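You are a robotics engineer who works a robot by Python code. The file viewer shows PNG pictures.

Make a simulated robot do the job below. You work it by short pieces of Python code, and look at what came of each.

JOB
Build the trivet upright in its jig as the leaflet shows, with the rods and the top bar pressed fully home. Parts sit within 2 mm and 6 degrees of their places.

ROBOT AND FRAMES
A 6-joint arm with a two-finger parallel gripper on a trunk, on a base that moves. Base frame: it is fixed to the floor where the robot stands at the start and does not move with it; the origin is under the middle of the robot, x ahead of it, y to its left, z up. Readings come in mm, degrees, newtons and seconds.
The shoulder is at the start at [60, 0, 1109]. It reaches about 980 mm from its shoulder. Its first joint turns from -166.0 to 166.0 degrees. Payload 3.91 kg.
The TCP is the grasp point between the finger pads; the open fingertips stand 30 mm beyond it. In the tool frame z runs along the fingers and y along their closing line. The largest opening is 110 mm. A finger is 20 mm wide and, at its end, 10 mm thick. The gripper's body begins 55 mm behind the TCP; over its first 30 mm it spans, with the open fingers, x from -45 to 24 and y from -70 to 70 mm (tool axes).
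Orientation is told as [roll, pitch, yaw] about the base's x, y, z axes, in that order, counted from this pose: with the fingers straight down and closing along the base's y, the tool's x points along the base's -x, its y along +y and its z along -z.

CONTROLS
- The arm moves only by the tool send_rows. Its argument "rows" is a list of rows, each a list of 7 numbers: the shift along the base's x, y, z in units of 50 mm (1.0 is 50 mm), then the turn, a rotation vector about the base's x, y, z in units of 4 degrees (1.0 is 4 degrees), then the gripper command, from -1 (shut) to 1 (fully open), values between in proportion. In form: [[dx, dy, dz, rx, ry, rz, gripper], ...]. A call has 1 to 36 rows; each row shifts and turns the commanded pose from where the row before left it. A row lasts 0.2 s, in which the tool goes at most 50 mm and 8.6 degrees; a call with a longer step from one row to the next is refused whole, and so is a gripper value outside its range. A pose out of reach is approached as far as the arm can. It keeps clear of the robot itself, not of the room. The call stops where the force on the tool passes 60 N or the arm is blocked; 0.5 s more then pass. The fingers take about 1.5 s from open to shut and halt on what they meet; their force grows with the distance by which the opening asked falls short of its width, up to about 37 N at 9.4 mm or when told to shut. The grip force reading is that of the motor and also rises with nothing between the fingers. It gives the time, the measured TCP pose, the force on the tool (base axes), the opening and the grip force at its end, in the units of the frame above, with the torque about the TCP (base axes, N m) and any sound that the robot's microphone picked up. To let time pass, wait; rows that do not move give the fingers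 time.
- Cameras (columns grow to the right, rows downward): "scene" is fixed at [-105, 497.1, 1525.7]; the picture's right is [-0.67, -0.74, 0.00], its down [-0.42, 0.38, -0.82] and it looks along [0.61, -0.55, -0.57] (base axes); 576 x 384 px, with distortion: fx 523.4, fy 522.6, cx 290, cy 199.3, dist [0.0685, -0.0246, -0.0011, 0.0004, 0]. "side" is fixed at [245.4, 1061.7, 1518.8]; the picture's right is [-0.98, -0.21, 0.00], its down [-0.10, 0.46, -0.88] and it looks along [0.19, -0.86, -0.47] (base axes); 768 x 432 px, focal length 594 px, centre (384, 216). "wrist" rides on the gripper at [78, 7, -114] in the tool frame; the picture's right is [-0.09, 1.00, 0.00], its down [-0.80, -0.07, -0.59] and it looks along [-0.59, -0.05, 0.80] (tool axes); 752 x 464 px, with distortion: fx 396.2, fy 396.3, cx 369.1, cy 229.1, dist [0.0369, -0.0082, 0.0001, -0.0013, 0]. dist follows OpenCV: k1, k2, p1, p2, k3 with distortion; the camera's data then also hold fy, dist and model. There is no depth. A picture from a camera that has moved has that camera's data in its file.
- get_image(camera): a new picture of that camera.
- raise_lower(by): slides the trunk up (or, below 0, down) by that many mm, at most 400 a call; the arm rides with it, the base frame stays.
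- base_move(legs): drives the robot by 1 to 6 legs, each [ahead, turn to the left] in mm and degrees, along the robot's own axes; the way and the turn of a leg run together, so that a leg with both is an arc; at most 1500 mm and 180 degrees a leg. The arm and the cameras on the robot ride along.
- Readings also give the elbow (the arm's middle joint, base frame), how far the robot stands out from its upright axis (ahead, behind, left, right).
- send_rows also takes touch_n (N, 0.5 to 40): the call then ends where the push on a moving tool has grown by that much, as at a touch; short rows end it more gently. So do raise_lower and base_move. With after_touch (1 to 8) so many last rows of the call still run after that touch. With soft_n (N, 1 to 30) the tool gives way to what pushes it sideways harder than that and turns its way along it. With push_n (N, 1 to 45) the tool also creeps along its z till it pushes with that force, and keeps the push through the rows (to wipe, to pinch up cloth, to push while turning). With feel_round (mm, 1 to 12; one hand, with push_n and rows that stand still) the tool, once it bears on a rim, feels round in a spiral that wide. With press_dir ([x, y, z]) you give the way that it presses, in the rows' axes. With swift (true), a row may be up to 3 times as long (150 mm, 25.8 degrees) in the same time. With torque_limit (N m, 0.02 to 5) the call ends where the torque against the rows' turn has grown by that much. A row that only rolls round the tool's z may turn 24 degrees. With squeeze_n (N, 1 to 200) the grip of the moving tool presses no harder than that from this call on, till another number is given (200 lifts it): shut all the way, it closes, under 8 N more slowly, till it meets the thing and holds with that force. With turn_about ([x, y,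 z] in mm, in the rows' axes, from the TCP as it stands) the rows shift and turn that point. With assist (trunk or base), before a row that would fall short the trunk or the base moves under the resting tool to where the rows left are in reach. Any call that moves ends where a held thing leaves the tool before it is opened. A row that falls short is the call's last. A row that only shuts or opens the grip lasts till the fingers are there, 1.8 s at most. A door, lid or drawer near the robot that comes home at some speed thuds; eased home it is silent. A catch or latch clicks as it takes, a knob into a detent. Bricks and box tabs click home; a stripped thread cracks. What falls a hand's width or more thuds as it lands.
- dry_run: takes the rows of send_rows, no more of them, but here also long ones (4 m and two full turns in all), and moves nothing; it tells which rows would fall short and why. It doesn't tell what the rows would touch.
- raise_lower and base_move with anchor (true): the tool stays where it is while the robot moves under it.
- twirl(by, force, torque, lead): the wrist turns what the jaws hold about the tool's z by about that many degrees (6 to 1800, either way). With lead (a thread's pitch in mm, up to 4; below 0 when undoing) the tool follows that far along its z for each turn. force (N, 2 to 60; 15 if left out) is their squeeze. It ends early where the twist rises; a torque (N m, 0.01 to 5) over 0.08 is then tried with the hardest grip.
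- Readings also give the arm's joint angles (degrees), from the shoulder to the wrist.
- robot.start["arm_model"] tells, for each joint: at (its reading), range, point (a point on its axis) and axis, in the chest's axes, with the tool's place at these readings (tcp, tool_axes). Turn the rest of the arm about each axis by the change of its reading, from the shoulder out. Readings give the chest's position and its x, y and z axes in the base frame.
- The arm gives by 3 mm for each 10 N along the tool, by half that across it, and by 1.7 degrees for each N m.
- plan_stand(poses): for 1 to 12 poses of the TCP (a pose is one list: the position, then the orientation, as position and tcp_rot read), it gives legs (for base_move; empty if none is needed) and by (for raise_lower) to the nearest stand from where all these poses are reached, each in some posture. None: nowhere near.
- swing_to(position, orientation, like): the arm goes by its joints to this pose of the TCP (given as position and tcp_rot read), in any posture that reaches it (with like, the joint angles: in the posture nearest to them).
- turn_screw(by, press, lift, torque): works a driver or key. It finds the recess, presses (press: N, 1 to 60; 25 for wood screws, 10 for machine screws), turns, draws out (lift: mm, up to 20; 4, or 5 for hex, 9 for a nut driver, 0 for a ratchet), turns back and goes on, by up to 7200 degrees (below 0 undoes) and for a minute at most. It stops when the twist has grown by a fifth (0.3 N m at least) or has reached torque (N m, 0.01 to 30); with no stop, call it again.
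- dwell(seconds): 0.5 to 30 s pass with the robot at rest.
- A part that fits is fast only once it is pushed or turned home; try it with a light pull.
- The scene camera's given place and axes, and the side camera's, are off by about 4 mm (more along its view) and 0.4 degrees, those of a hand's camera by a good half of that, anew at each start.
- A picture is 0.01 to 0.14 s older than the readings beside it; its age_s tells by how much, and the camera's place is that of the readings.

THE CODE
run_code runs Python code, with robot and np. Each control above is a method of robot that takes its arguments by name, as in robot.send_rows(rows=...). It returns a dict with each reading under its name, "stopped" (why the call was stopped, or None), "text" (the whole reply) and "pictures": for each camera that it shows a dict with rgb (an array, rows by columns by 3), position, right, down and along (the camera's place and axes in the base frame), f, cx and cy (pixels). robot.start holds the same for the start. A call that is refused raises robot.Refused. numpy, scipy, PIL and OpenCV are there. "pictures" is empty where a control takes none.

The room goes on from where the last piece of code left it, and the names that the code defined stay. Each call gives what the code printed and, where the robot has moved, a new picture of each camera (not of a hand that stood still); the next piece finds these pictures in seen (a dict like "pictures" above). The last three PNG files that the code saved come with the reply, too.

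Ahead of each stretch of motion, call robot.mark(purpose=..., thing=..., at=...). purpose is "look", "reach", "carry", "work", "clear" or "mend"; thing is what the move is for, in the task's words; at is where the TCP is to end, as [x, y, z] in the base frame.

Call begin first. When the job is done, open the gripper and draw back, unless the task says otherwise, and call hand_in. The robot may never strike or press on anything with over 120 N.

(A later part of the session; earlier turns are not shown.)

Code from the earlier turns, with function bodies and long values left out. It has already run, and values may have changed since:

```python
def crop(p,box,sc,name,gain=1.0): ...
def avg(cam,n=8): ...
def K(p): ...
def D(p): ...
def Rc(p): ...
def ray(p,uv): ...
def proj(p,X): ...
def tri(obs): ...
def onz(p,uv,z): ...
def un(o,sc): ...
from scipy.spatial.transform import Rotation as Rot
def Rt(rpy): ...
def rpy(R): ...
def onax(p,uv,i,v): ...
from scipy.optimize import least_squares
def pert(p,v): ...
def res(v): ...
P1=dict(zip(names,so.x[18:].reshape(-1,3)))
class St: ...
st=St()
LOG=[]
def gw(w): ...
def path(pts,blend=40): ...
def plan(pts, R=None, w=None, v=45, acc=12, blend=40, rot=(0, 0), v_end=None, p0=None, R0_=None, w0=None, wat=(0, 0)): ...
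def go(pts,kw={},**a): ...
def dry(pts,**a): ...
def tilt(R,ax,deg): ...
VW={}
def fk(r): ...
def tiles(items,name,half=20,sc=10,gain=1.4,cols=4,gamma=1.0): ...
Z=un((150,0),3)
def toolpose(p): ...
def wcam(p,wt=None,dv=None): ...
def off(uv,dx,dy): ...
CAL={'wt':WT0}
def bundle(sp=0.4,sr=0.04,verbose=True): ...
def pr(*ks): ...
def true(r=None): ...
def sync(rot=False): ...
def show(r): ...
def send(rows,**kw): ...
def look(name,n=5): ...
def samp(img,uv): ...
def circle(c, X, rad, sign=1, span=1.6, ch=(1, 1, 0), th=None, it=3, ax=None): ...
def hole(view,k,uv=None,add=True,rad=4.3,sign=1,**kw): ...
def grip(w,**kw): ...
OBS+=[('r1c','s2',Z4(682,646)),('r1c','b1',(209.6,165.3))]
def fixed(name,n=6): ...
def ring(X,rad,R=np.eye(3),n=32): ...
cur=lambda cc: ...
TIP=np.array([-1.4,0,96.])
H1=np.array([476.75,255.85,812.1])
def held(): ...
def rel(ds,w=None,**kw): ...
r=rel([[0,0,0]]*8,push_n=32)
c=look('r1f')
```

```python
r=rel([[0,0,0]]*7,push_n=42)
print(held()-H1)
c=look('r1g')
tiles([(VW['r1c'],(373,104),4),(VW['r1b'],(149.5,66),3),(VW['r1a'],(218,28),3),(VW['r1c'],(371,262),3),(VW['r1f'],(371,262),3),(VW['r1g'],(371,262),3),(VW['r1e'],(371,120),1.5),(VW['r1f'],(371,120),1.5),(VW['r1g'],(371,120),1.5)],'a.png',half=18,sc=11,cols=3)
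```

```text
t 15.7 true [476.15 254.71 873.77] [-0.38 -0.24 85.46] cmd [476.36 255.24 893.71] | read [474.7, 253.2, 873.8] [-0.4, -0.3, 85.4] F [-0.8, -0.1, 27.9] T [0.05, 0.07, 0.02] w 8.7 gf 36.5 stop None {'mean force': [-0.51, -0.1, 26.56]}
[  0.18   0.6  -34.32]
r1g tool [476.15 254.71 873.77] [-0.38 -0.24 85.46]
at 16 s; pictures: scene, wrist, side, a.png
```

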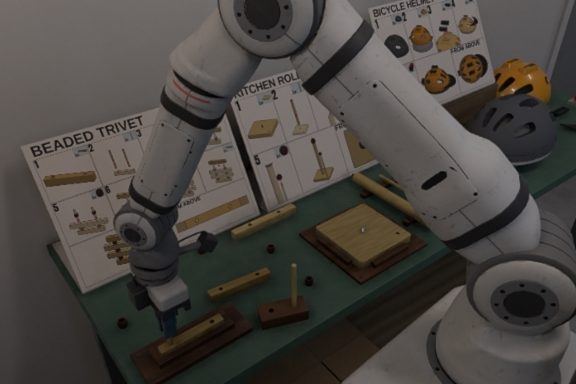

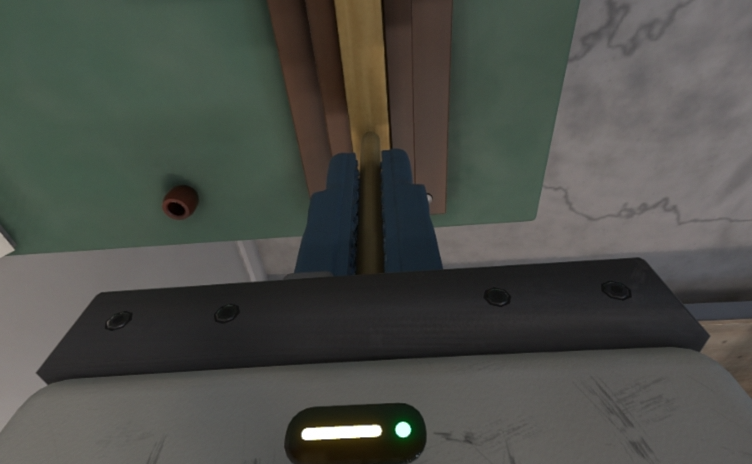

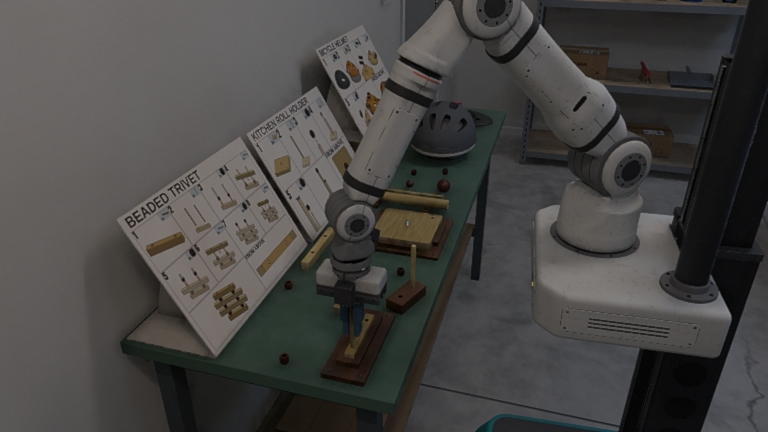

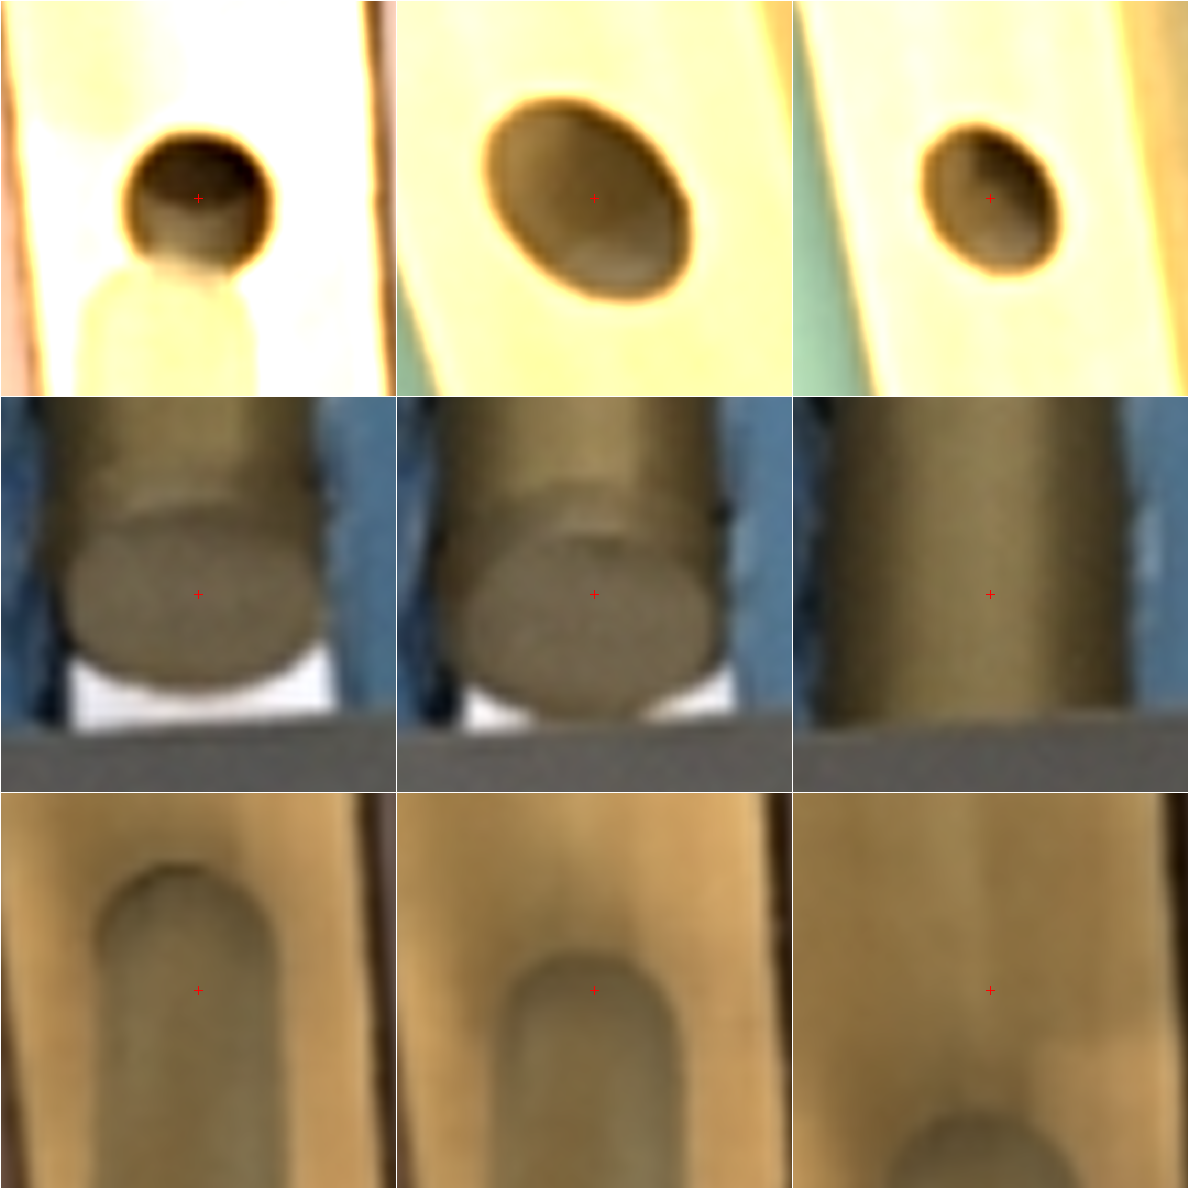

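```python
sc=fixed('scene');sd=fixed('side')
top=H1+[0,0,108]
tiles([(sd,proj(sd,top)[0],3,[proj(sd,ring(top,4.2,n=12))]),(sc,proj(sc,top)[0],3,[proj(sc,ring(top,4.2,n=12))])],'a.png',half=30,sc=10,cols=2)
c=CAL['cs']['r1c']
tiles([(c,(373,104),5,[proj(c,ring(P1['h1'],4.27)),proj(c,ring(P1['h1']-[0,0,d],4.27))]) for d in(11,12,14)],'b.png',half=12,sc=18,cols=3)
c=CAL['cs']['r1b']
print('bar top edge',onz(c,Z(197,728),P1['top1'][2]),onz(c,Z(108,727),P1['top1'][2]),'foot',[onz(c,Z(222,672),z) for z in(779,780,781,782)],P1['top1'])
```

```text
bar top edge [532.4  136.59 800.04] [550.44 133.26 800.04] foot [array([533.72, 137.05, 779.  ]), array([533.15, 136.42, 780.  ]), array([532.58, 135.78, 781.  ]), array([532.01, 135.15, 782.  ])] [536.64 110.6  800.04]
at 16 s; pictures: a.png, b.png
```

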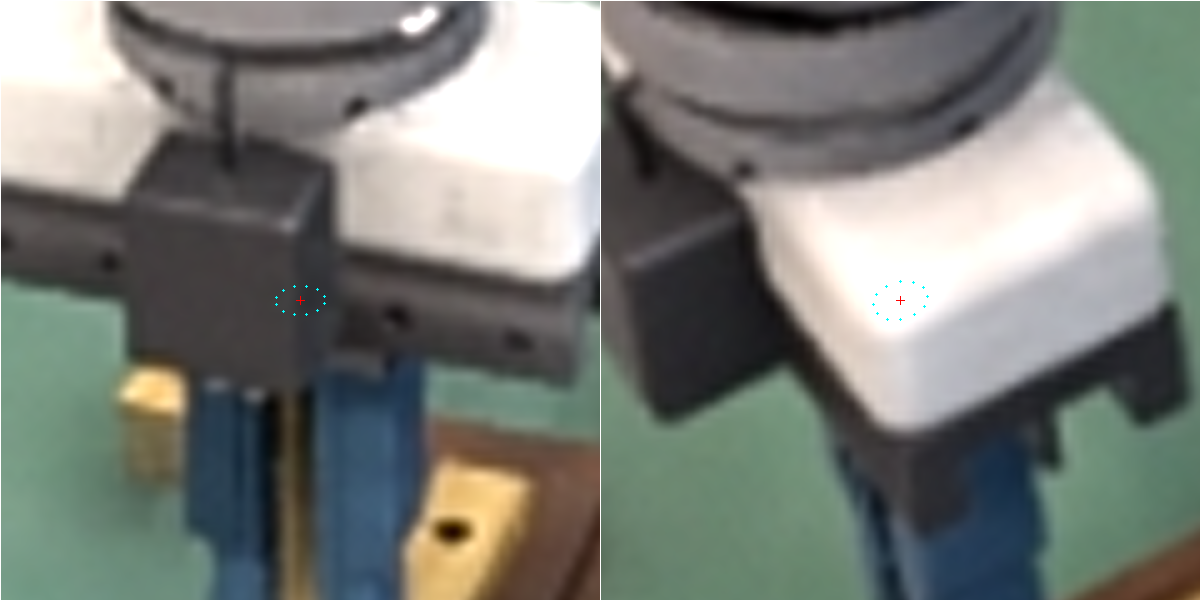

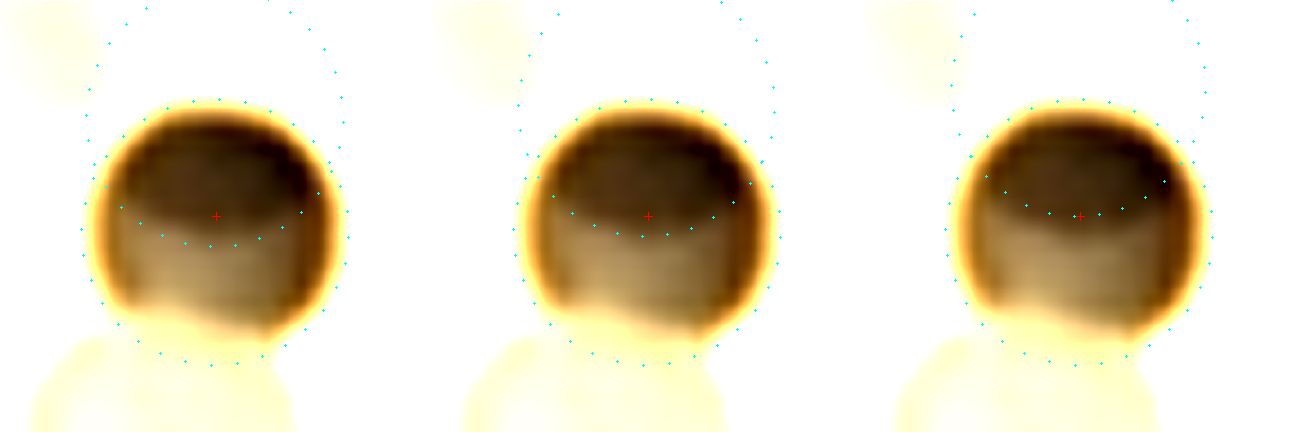

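```python
r=rel([[0,0,4],[0,0,4],[0,0,2.5],[0,0,0],[0,0,0]])
```

```text
t 16.8 true [476.11 254.64 874.11] [-0.29 -0.2  85.43] cmd [476.15 254.71 884.27] | read [474.7, 253.1, 874.2] [-0.3, -0.2, 85.2] F [0.7, 1.4, 4.3] T [0.11, -0.04, 0.0] w 8.2 gf 36.7 stop None {'mean force': [1.28, 0.93, 4.81]}
at 17 s; pictures: scene, wrist, side
```

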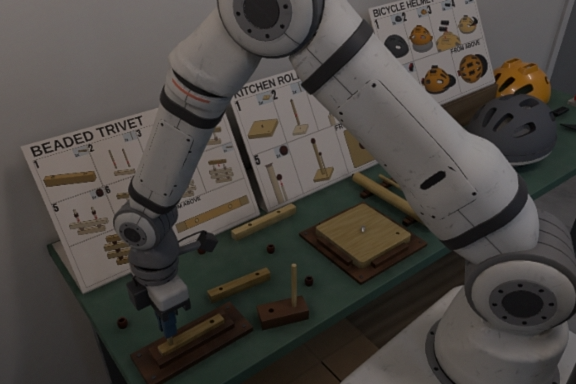

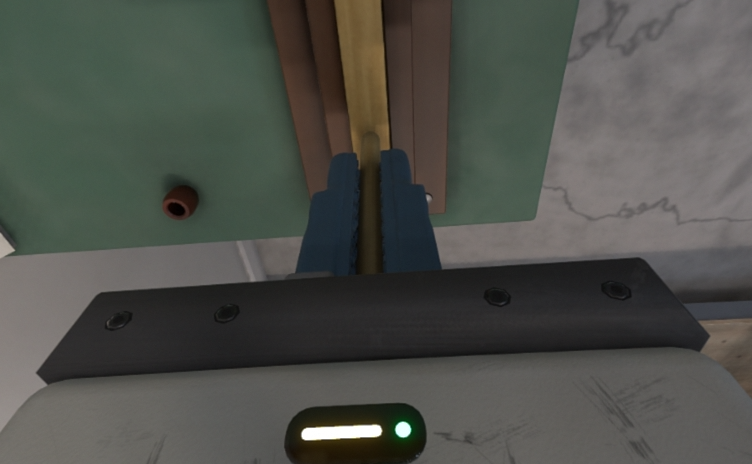

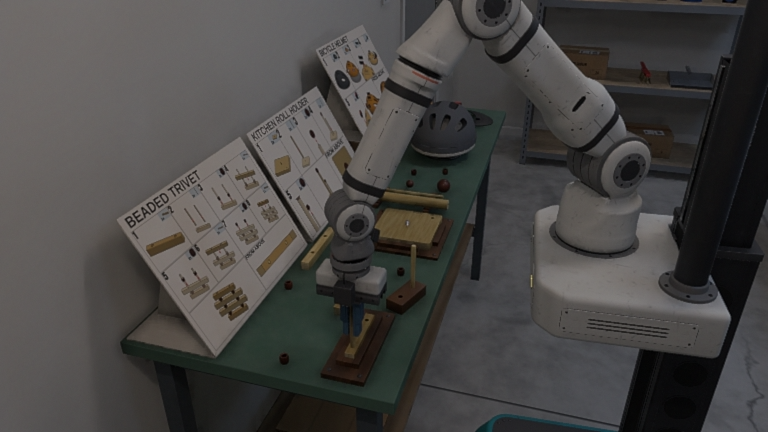

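```python
look('r1h')
r=rel([[0,0,2],[0,0,2],[0,0,0],[0,0,0]])
look('r1i')
tiles([(VW['r1h'],(375,135),1.5),(VW['r1i'],(375,135),1.5)],'a.png',half=36,sc=9,cols=2)
```

```text
r1h tool [476.11 254.64 874.11] [-0.29 -0.2  85.43]
t 17.7 true [476.09 254.44 877.29] [-0.09 -0.13 85.43] cmd [476.15 254.71 888.27] | read [474.8, 254.4, 875.7] [-0.2, -0.1, 85.2] F [-0.2, -0.1, 0.4] T [0.0, 0.0, 0.01] w 8.2 gf 37.3 stop None {'mean force': [-0.24, 0.36, -0.23]}
r1i tool [476.09 254.44 877.29] [-0.09 -0.13 85.43]
at 18 s; pictures: scene, wrist, side, a.png
```

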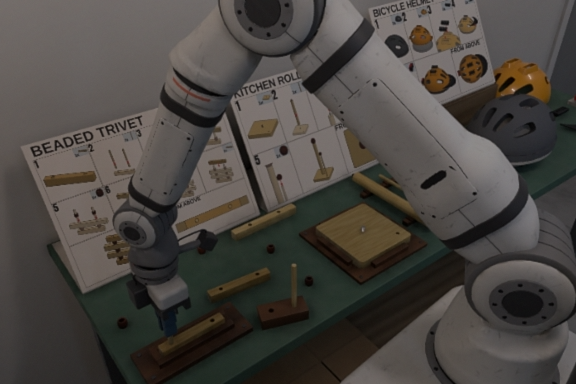

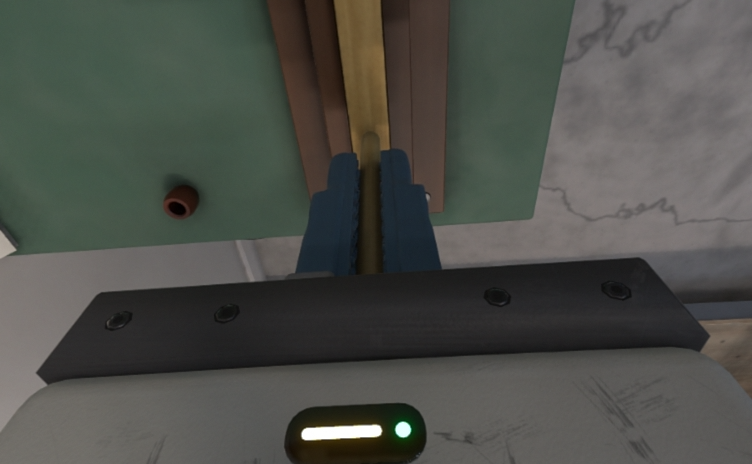

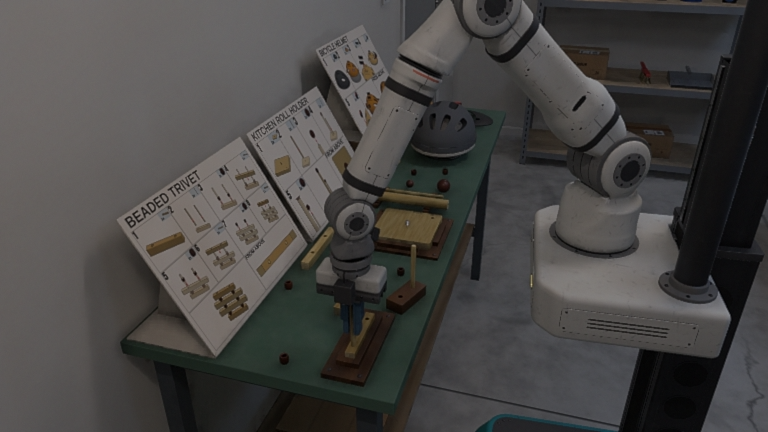

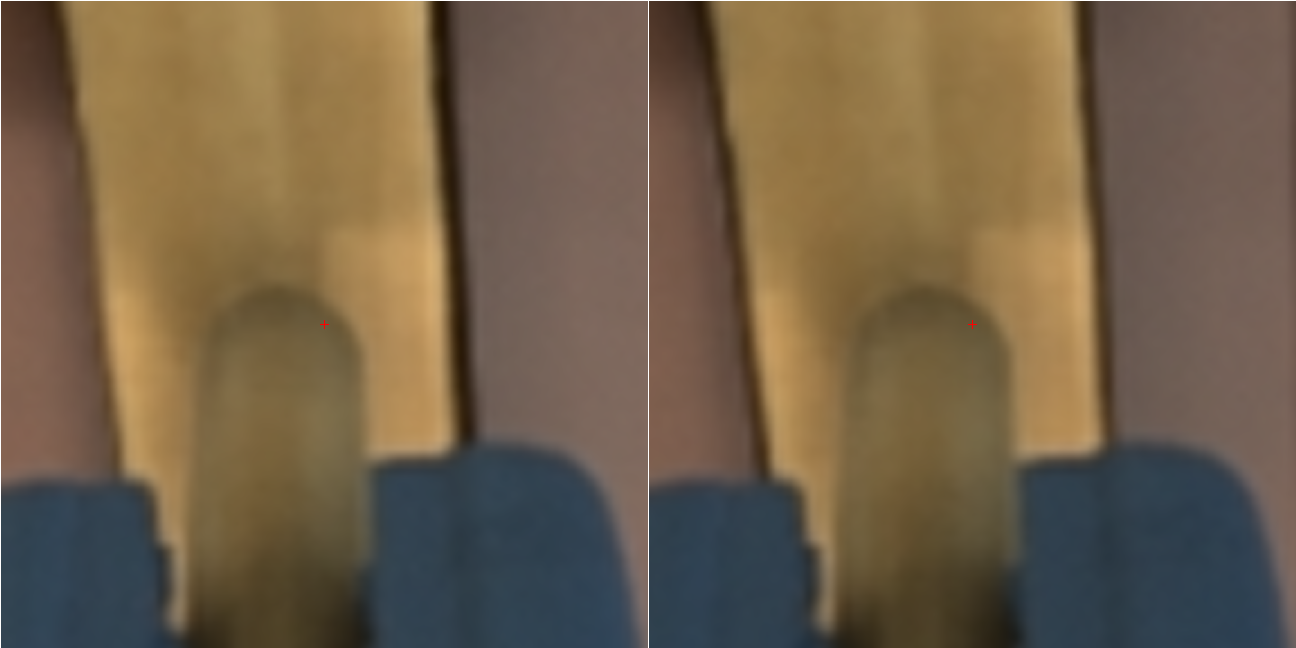

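```python
send([[0,0,-2.6/50,0,0,0,-1],[0,0,0,0,0,0,-1]])
robot.mark(purpose='clear',thing='first rod',at=[476,254,965])
grip(36)
sync()
robot.mark(purpose='reach',thing='second rod',at=[405.5,37.6,881])
go([[476.3,254.5,990],[405.5,37.6,980],[405.5,37.6,881]],v=42,acc=12,v_end=9,blend=[35,35])
c=look('r2a');crop(c,(150,0,600,290),3,'a.png',1.3)
sc=fixed('scene');sd=fixed('side')
tiles([(sd,proj(sd,top)[0],1.8,[proj(sd,ring(top,3.4,n=12))]),(sc,proj(sc,top)[0],1.8,[proj(sc,ring(top,3.4,n=12))]),(c,proj(c,P1['rod2'])[0],3,[proj(c,ring(P1['rod2'],3.4,n=12))])]+[(q,proj(q,P1['h2'])[0],1.8,[proj(q,ring(P1['h2'],4.3,n=12))]) for q in(sd,sc)],'b.png',half=18,sc=12,cols=3)
```

```text
t 18.2 true [476.56 255.53 874.82] [-0.14 -0.07 85.45] cmd [476.15 254.71 885.67] | read [474.9, 253.4, 873.6] [-0.3, 0.0, 85.4] F [-0.9, 0.5, 2.0] T [0.03, 0.03, -0.01] w 8.2 gf 37.1 stop None {}
t 19.0 true [476.35 254.54 872.28] [-0.14 -0.04 85.37] cmd [476.15 254.71 885.67] | read [474.7, 253.5, 874.0] [-0.3, 0.0, 85.4] F [0.1, 0.2, -0.1] T [-0.01, -0.02, -0.02] w 36.0 gf 0.1 stop None {'mean force': [0.01, -0.21, 1.16]}
t 22.1 true [405.88  38.16 881.29] [-0.19 -0.05 85.43] cmd [405.5  37.6 881. ] | read [405.3, 38.2, 879.7] [-0.2, -0.1, 85.4] F [0.1, 0.8, -1.3] T [-0.01, 0.01, -0.02] w 36.0 gf 0.1 stop None {}
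r2a tool [405.88  38.16 881.29] [-0.19 -0.05 85.43]
at 22 s; pictures: scene, wrist, side, a.png, b.png
```

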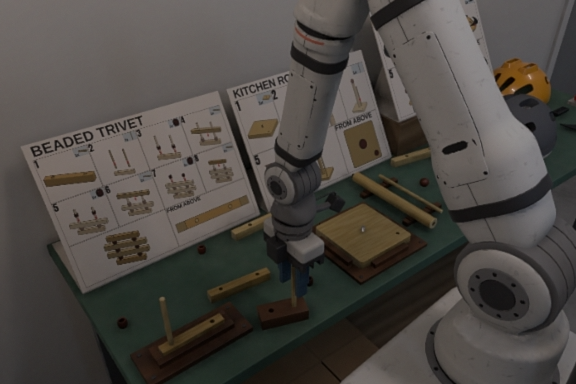

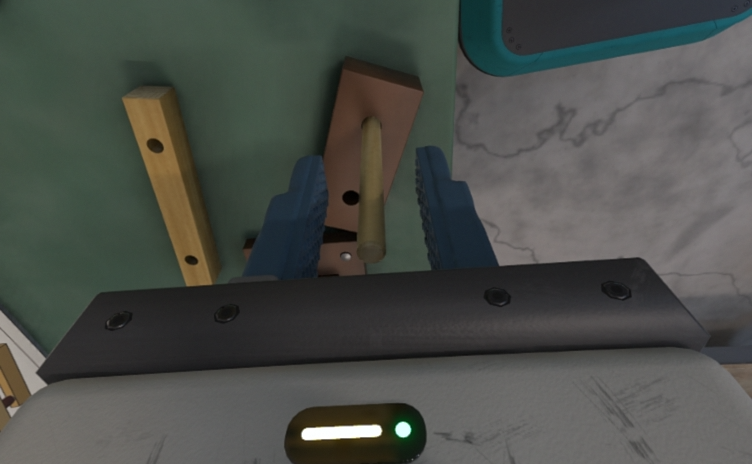

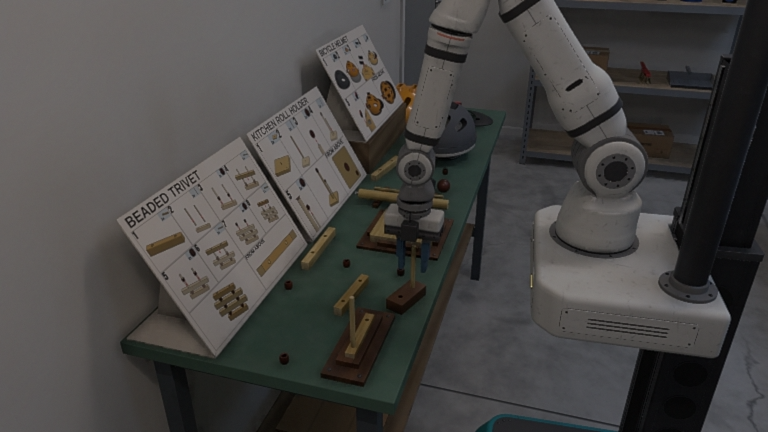

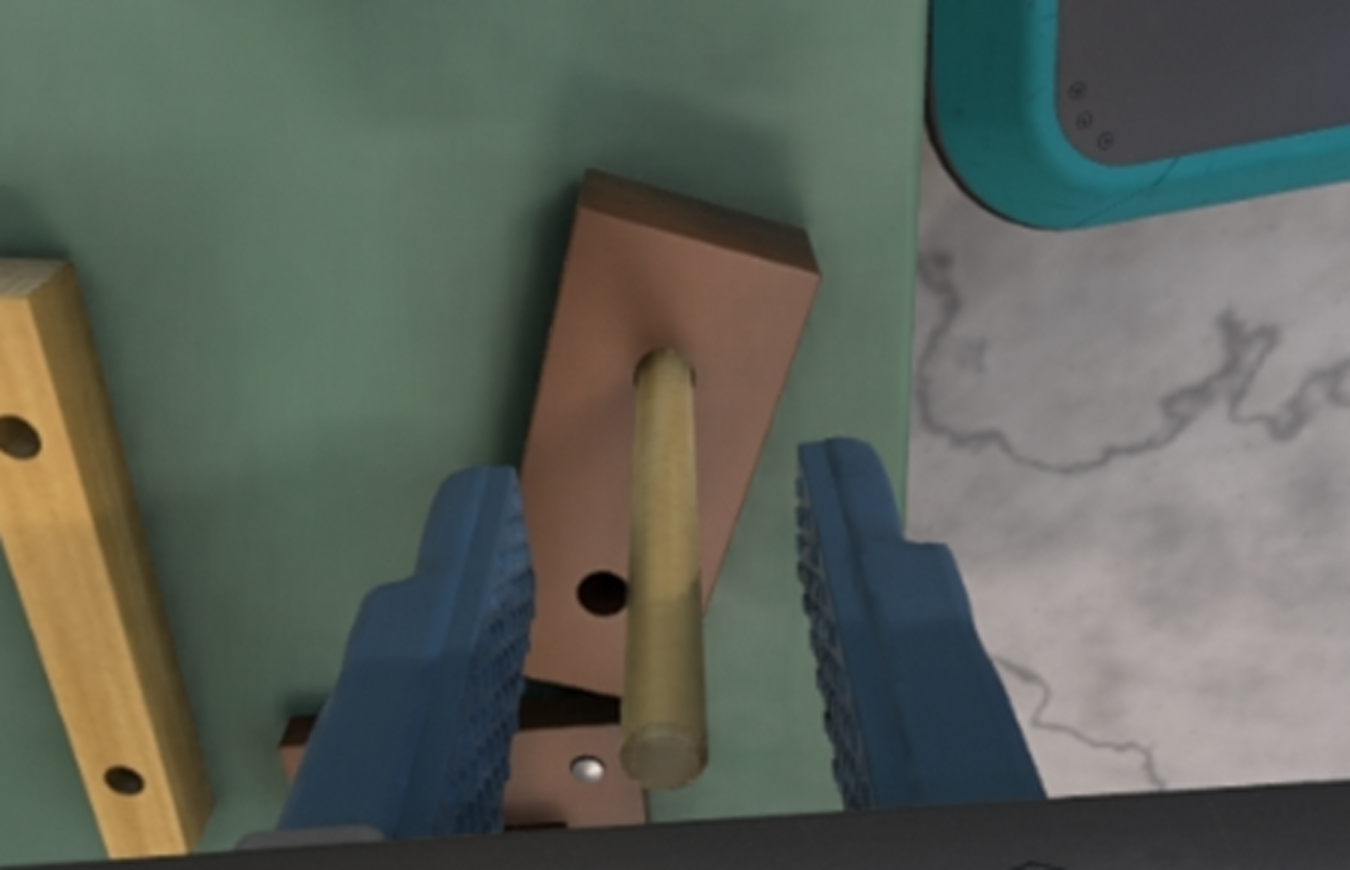

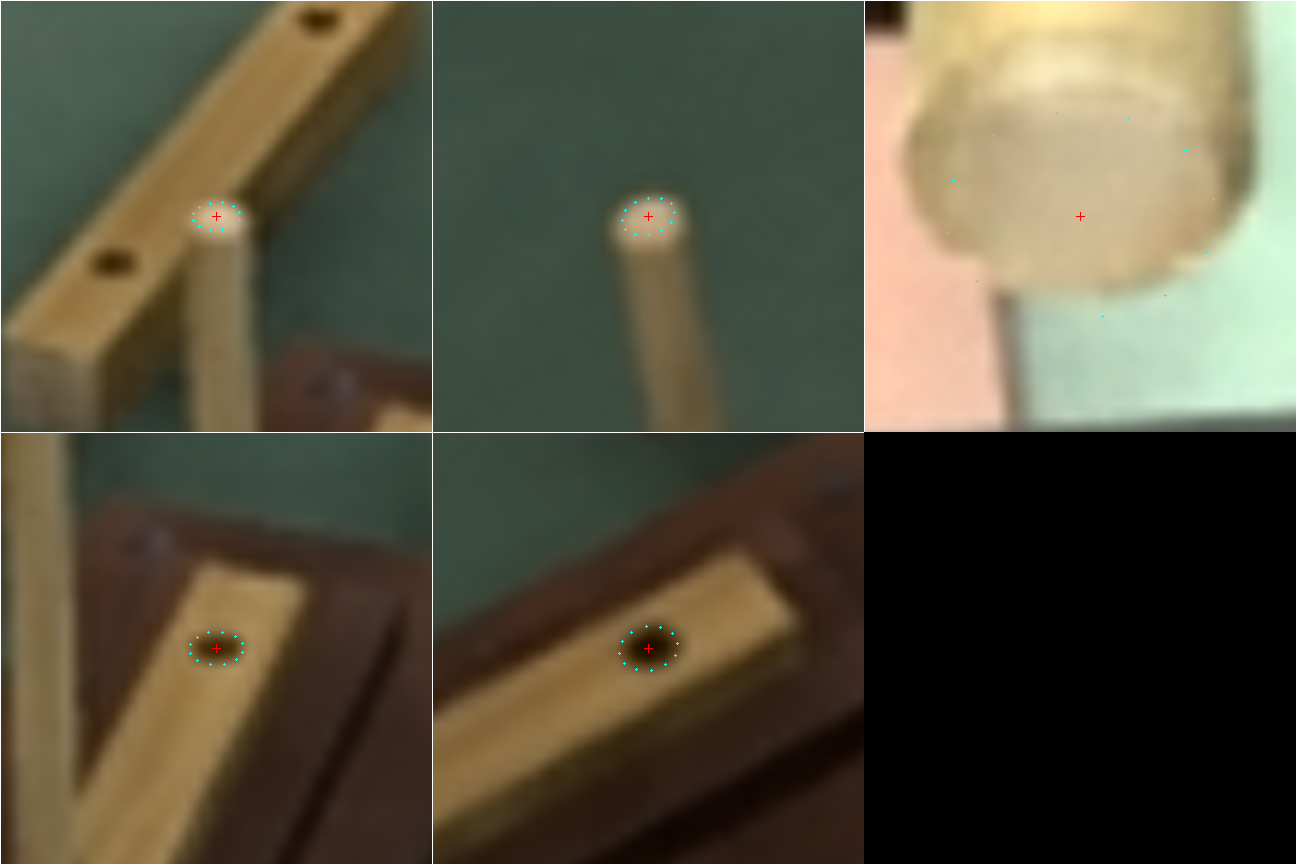

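```python
hole('r2a','top1');hole('r2a','top2');OBS+=[('r2a','rod2',tuple(proj(c,P1['rod2'])[0]+[0.1,-1.9])),('r2a','s4',Z(588,768))]
bundle(sp=0.6,verbose=False);pr('h1','h2')
r=grip(0)
if 5<r['grip_width']<10:
    robot.mark(purpose='carry',thing='second rod',at=[470.3,176.9,894])
    TIP=np.array([0.7,0,96.2]);H2=P1['h2'].copy()
    tg=H2+[0,0,8]-true()[1]@TIP
    go([st.p+[0,0,60],tg+[0,0,24],tg],v=35,acc=9,v_end=6,blend=[28,18])
    c=look('r2b');print(held()-H2)
    tiles([(c,(370,112),1.5,[proj(c,ring(held(),3.2,n=16)),proj(c,ring(held()+[0,0,1.5],4.2,n=16)),proj(c,ring(H2,4.27))]),(c,(371,252),3)],'a.png',half=22,sc=14,cols=2)
```

```text
r2a top1 [536.36 109.72 800.04] r 4.25 e 0.04
r2a top2 [520.52  31.27 799.96] r 4.27 e 0.03
cost 29.9 dof 119 wrist [-0.18  0.77 -0.96  0.03 -0.08 -0.1 ] +- [0.24 0.45 0.68 0.12 0.08 0.04] grip [  9.64  29.75   0.71  22.77 -63.81  25.36  46.26] cam [  77.96    6.81 -115.23]
h1 [476.92 255.88 811.88] [0.47 0.6  1.03]
h2 [470.57 176.16 811.87] [0.45 0.6  1.02]
t 23.1 true [406.01  38.26 881.39] [-0.2  -0.05 85.43] cmd [405.5  37.6 881. ] | read [405.4, 38.3, 879.7] [-0.3, -0.1, 85.4] F [-0.7, 0.4, -0.3] T [-0.01, 0.0, -0.01] w 8.0 gf 36.7 stop None {'mean force': [0.0, -0.11, -0.23]}
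t 25.8 true [468.97 177.88 919.06] [-0.1  -0.11 85.39] cmd [470.28 176.81 916.07] | read [469.7, 177.4, 919.3] [-0.3, 0.0, 85.4] F [0.1, -1.1, -0.5] T [0.02, -0.04, 0.03] w 8.0 gf 36.6 stop None {}
r2b tool [468.97 177.88 919.06] [-0.1  -0.11 85.39]
[-1.47  1.19 10.99]
at 26 s; pictures: scene, wrist, side, a.png
```

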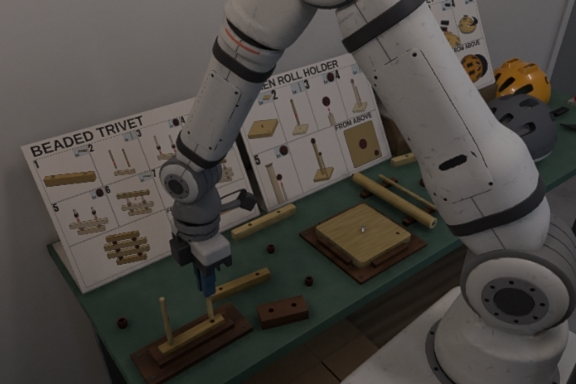

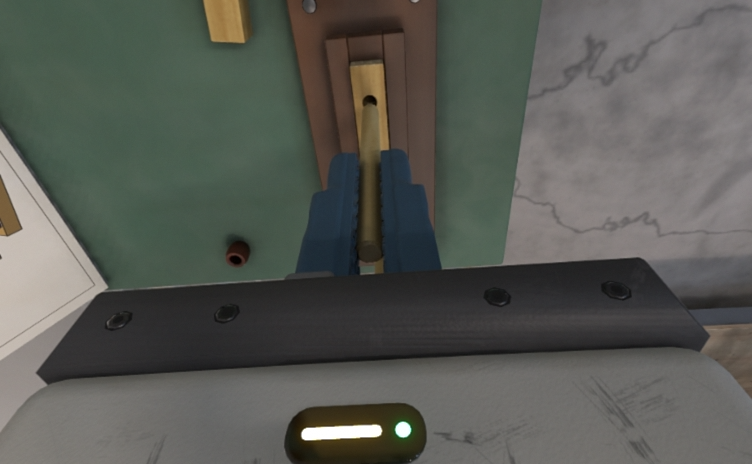

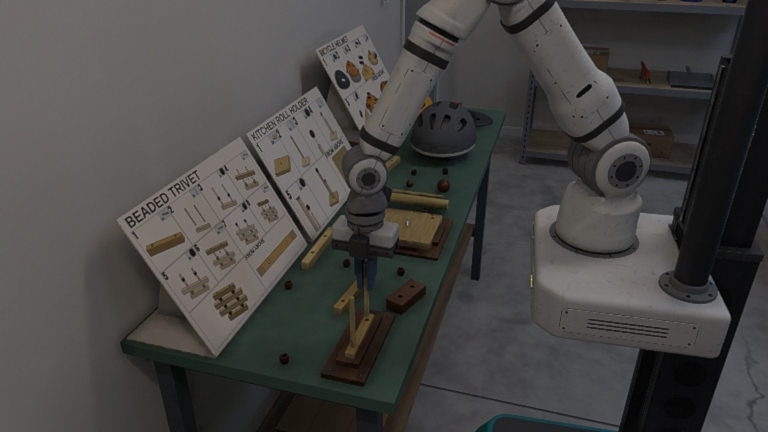

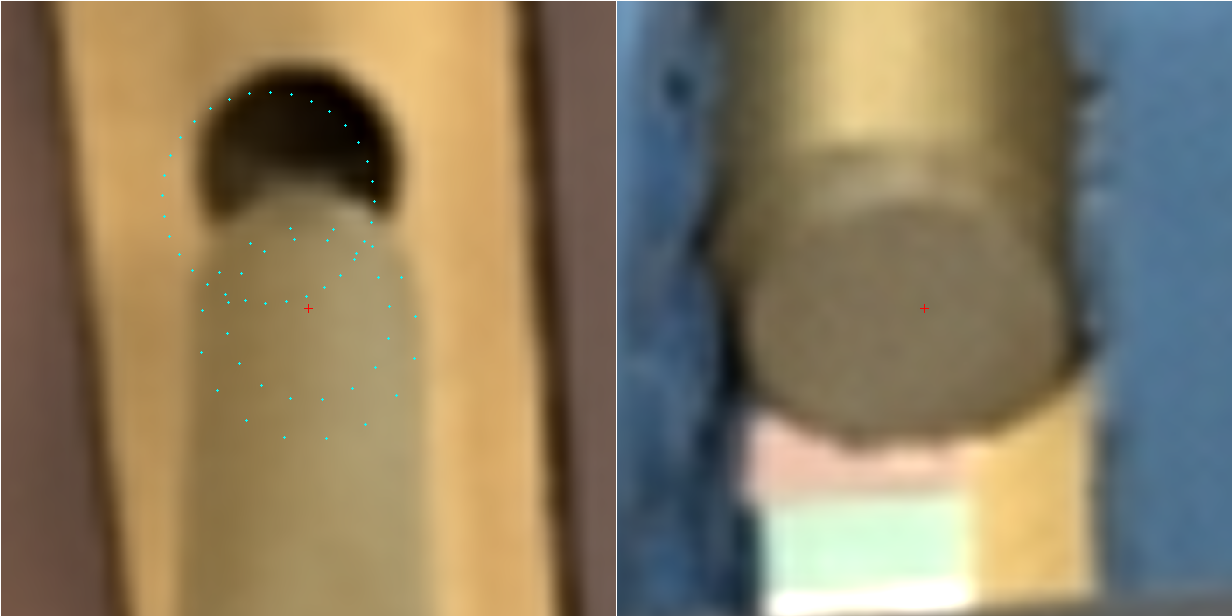

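```python
def pnp(view,pts,sp=0.9,sr=0.06):
    # pts: (X, uv, sigma_px)
    def res(v):
        c=wcam(VW[view],dv=v);return np.r_[np.concatenate([(proj(c,X)[0]-uv)/sg for X,uv,sg in pts]),v/np.array([sp]*3+[sr]*3)]
    so=least_squares(res,np.zeros(6));v=so.x;t,R=toolpose(VW[view]);t=t+v[:3];R=Rot.from_rotvec(np.radians(v[3:])).as_matrix()@R
    print('pnp',v,'cost',round(so.cost,2),'tool',t,rpy(R));return wcam(VW[view],dv=v),t,R
th=hole('r2b','h2',uv=(369.3,101.8),th=np.linspace(155,385,40),add=False)
tiles([th,(c,(309,5),1.5),(c,(237,253),2),(c,(228,38),1.5)],'a.png',half=20,sc=9)
sc=fixed('scene');sd=fixed('side');t,R=toolpose(VW['r2b']);tip=t+R@[2.6,0,96.2]
tiles([(sc,proj(sc,tip)[0],2,cur(sc)),(sd,proj(sd,tip)[0],2,cur(sd)),(c,proj(c,tip)[0],1.6,cur(c))],'b.png',half=14,sc=16,cols=3)
print(tip,fk(st.last)[0],[np.round(fk(l[3])[0]-l[2][0],1).tolist() for l in LOG]);print([np.round(l[3]['position']-l[2][0],1).tolist() for l in LOG])
print('stand hole',onz(CAL['cs']['r2a'],Z(665,376),804.3),onz(CAL['cs']['r2a'],Z(603,593),804.3),P1['rod2'],P1['rod1'])
```

```text
r2b h2 [469.18 175.2  811.87] r 4.22 e 0.03
Traceback (most recent call last):
  File "code26", line 12, in <module>
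    print(tip,fk(st.last)[0],[np.round(fk(l[3])[0]-l[2][0],1).tolist() for l in LOG]);print([np.round(l[3]['position']-l[2][0],1).tolist() for l in LOG])
                                          ~^^^
IndexError: tuple index out of range
at 26 s; pictures: a.png, b.png
```

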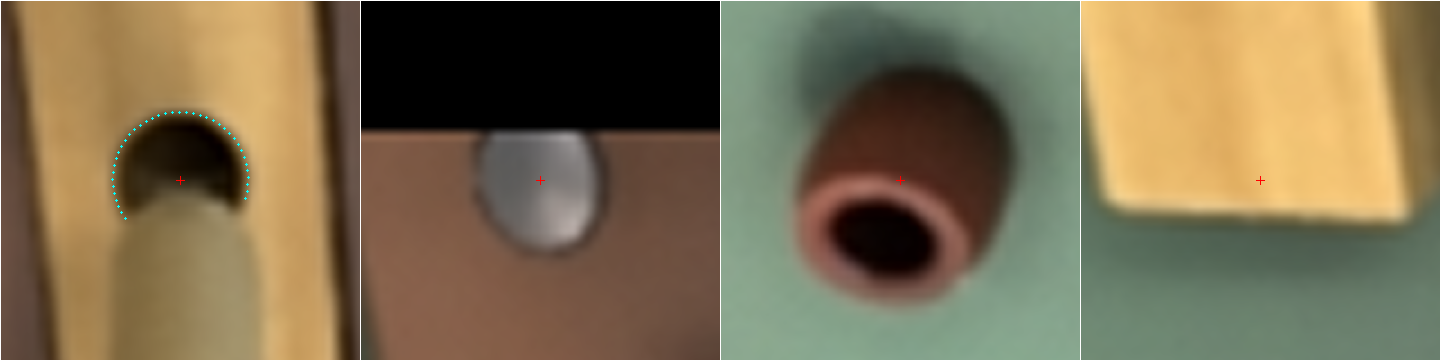

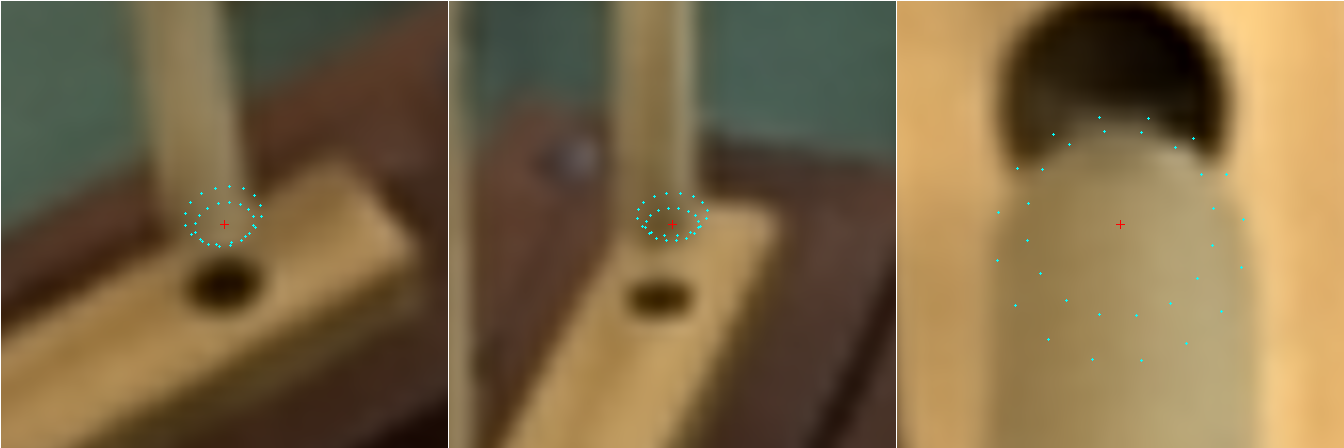

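```python
TIP=np.array([2.6,0,96.2])
robot.mark(purpose='work',thing='second rod',at=[470.4,177,895])
ax=-R[:,1]*0.9/4/2
rows=[[0,-0.1/50,-3.5/50,*ax,-1],[0,-0.1/50,-3.5/50,*ax,-1]]+[[0,0,-2/50,0,0,0,-1]]*8
r=send([[float(x) for x in q] for q in rows],touch_n=8,turn_about=[float(x) for x in R@TIP])
print(held()-H2)
c=look('r2c');crop(c,(330,70,410,150),10,'a.png',1.5)
```

```text
t 27.8 true [468.43 175.46 907.29] [-0.14 -0.7  85.4 ] cmd [470.28 176.61 893.07] | read [468.6, 174.9, 906.8] [-0.1, -0.7, 85.3] F [0.5, 0.4, 2.2] T [-0.05, 0.01, -0.01] w 8.0 gf 36.9 stop stopped in row 8: the force on the tool changed by as much as was asked; the commanded pose now lies on the row's line, as far along as the tool got {'stopped in row 8': "the force on the tool changed by as much as was asked; the commanded pose now lies on the row's line, as far along as the tool got"}
[-2.01 -2.14 -0.81]
r2c tool [468.43 175.46 907.29] [-0.14 -0.7  85.4 ]
at 28 s; pictures: scene, wrist, side, a.png
```

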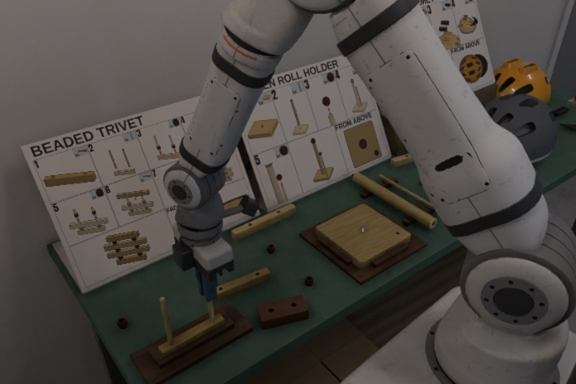

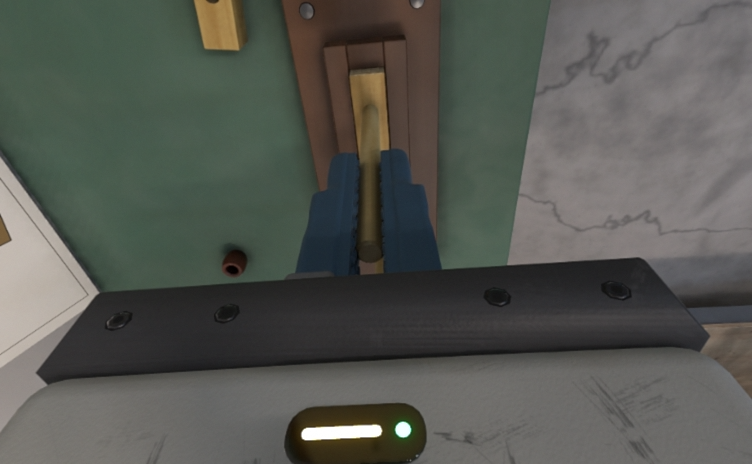

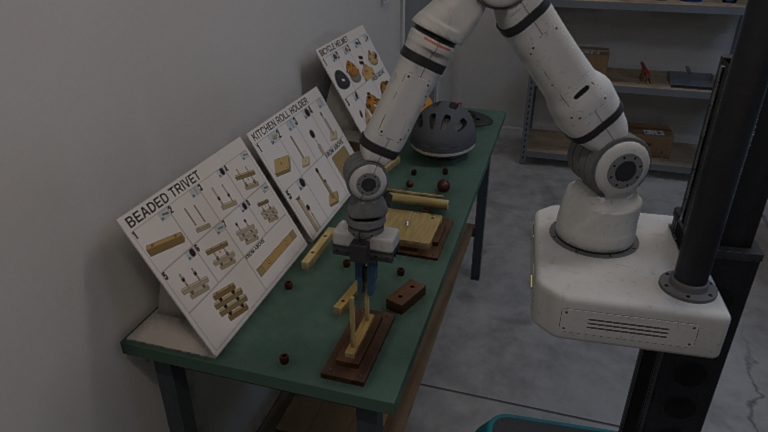

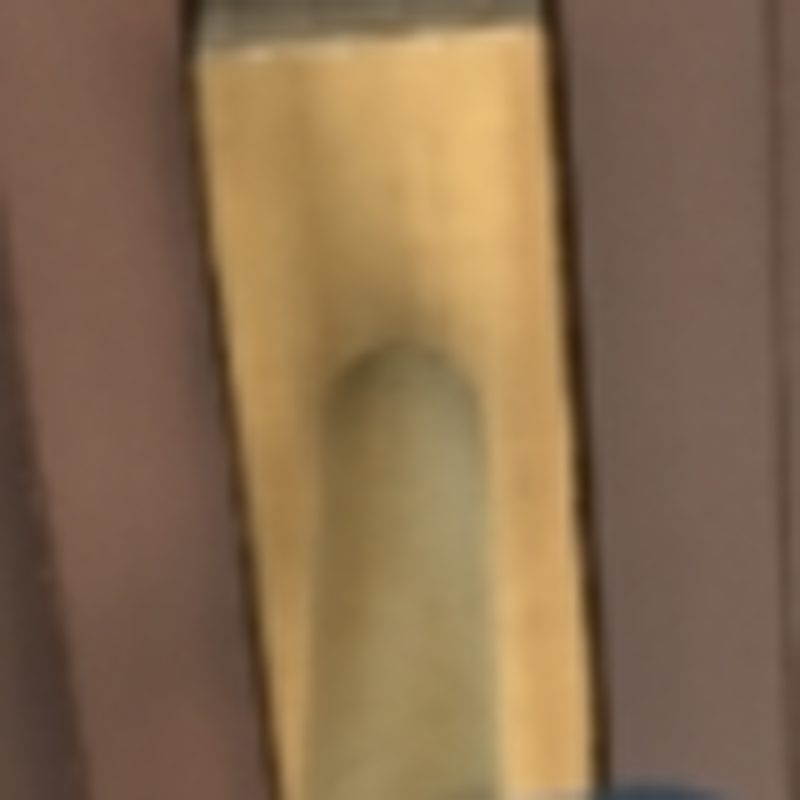

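```python
r=rel([[0,0,0]]*10,push_n=32)
print(held()-H2)
c=look('r2d')
tiles([(VW['r2c'],(371,255),3),(VW['r2d'],(371,255),3),(VW['r2c'],(371,110),1.5),(VW['r2d'],(371,110),1.5)],'a.png',half=22,sc=11,cols=2)
```

```text
t 30.2 true [470.21 176.46 891.32] [-0.23 -0.87 85.41] cmd [468.43 175.46 907.29] | read [470.4, 175.7, 892.2] [-0.3, -0.9, 85.3] F [-2.4, -0.1, 24.9] T [-0.02, 0.09, 0.01] w 8.3 gf 36.9 stop None {'mean force': [-1.18, -0.41, 20.28]}
[ -0.06  -0.87 -16.78]
r2d tool [470.21 176.46 891.32] [-0.23 -0.87 85.41]
at 30 s; pictures: scene, wrist, side, a.png
```

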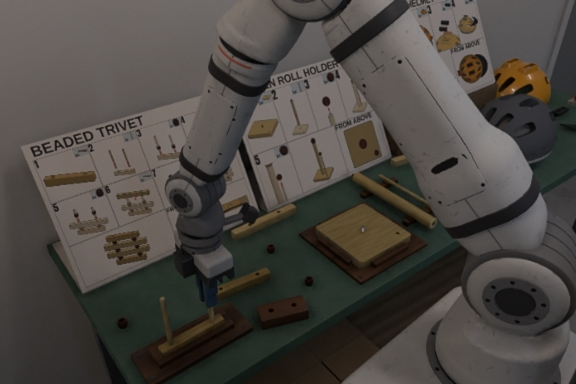

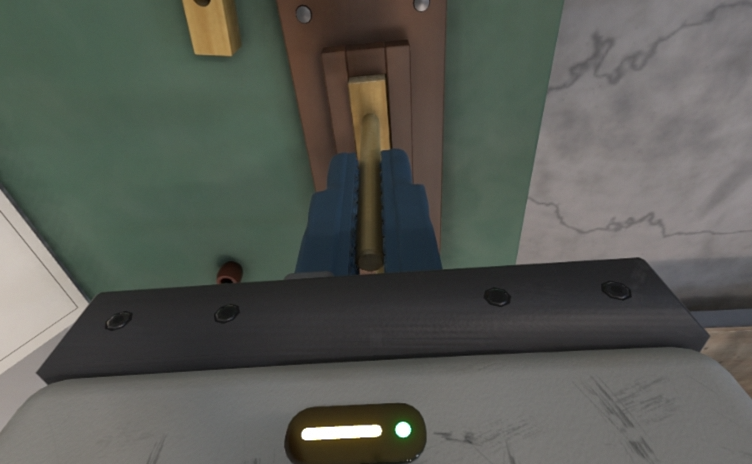

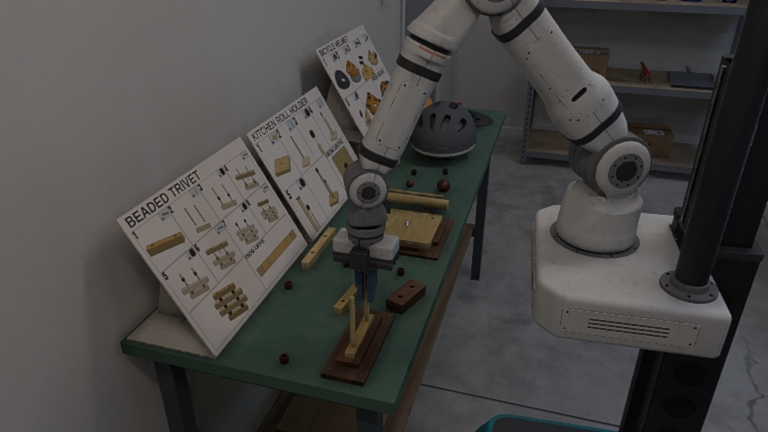

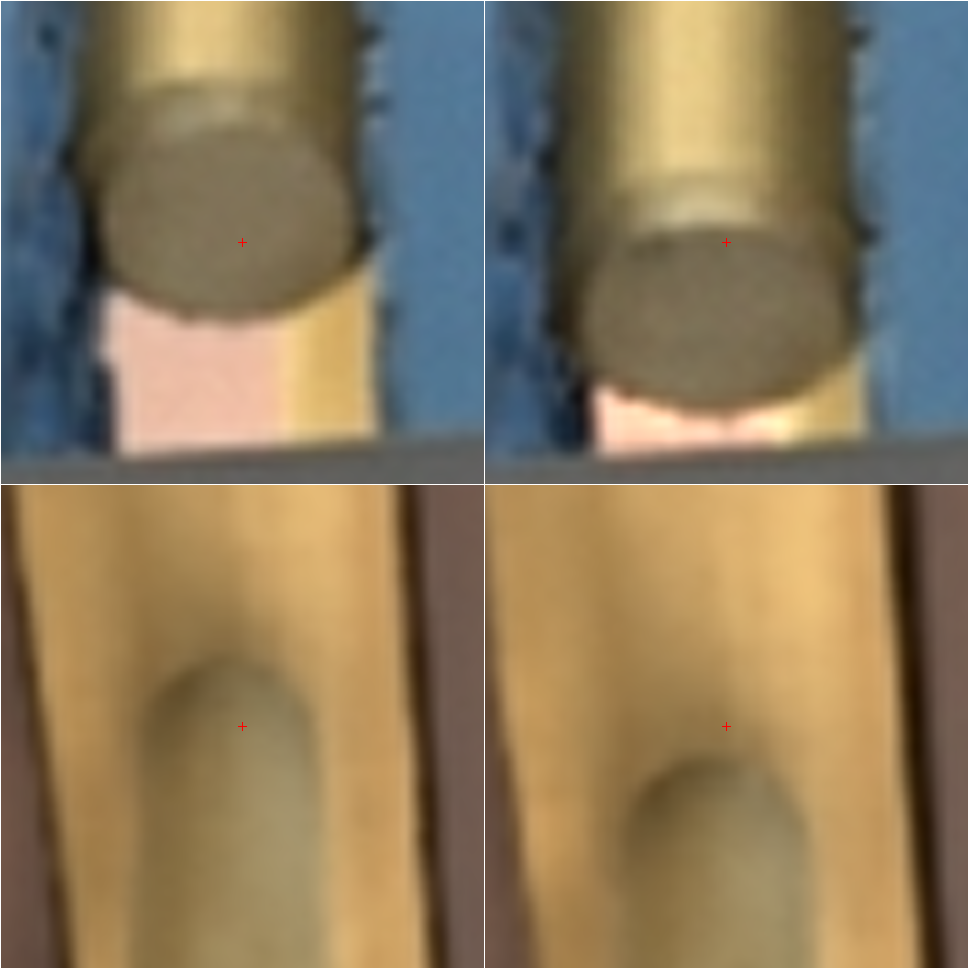

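```python
r=rel([[0,0,4],[0,0,4],[0,0,3],[0,0,2.3],[0,0,0],[0,0,0]])
c=look('r2e')
tiles([(VW['r2d'],(371,85),1.5),(VW['r2e'],(371,85),1.5)],'a.png',half=50,sc=7,cols=2)
```

```text
t 31.5 true [469.47 176.7  896.13] [-0.09 -0.67 85.43] cmd [470.21 176.46 904.62] | read [468.9, 175.5, 895.7] [0.0, -0.6, 85.3] F [0.3, -0.8, -0.9] T [-0.02, 0.01, 0.03] w 7.9 gf 36.7 stop None {'mean force': [0.14, 0.13, -0.31]}
r2e tool [469.47 176.7  896.13] [-0.09 -0.67 85.43]
at 32 s; pictures: scene, wrist, side, a.png
```

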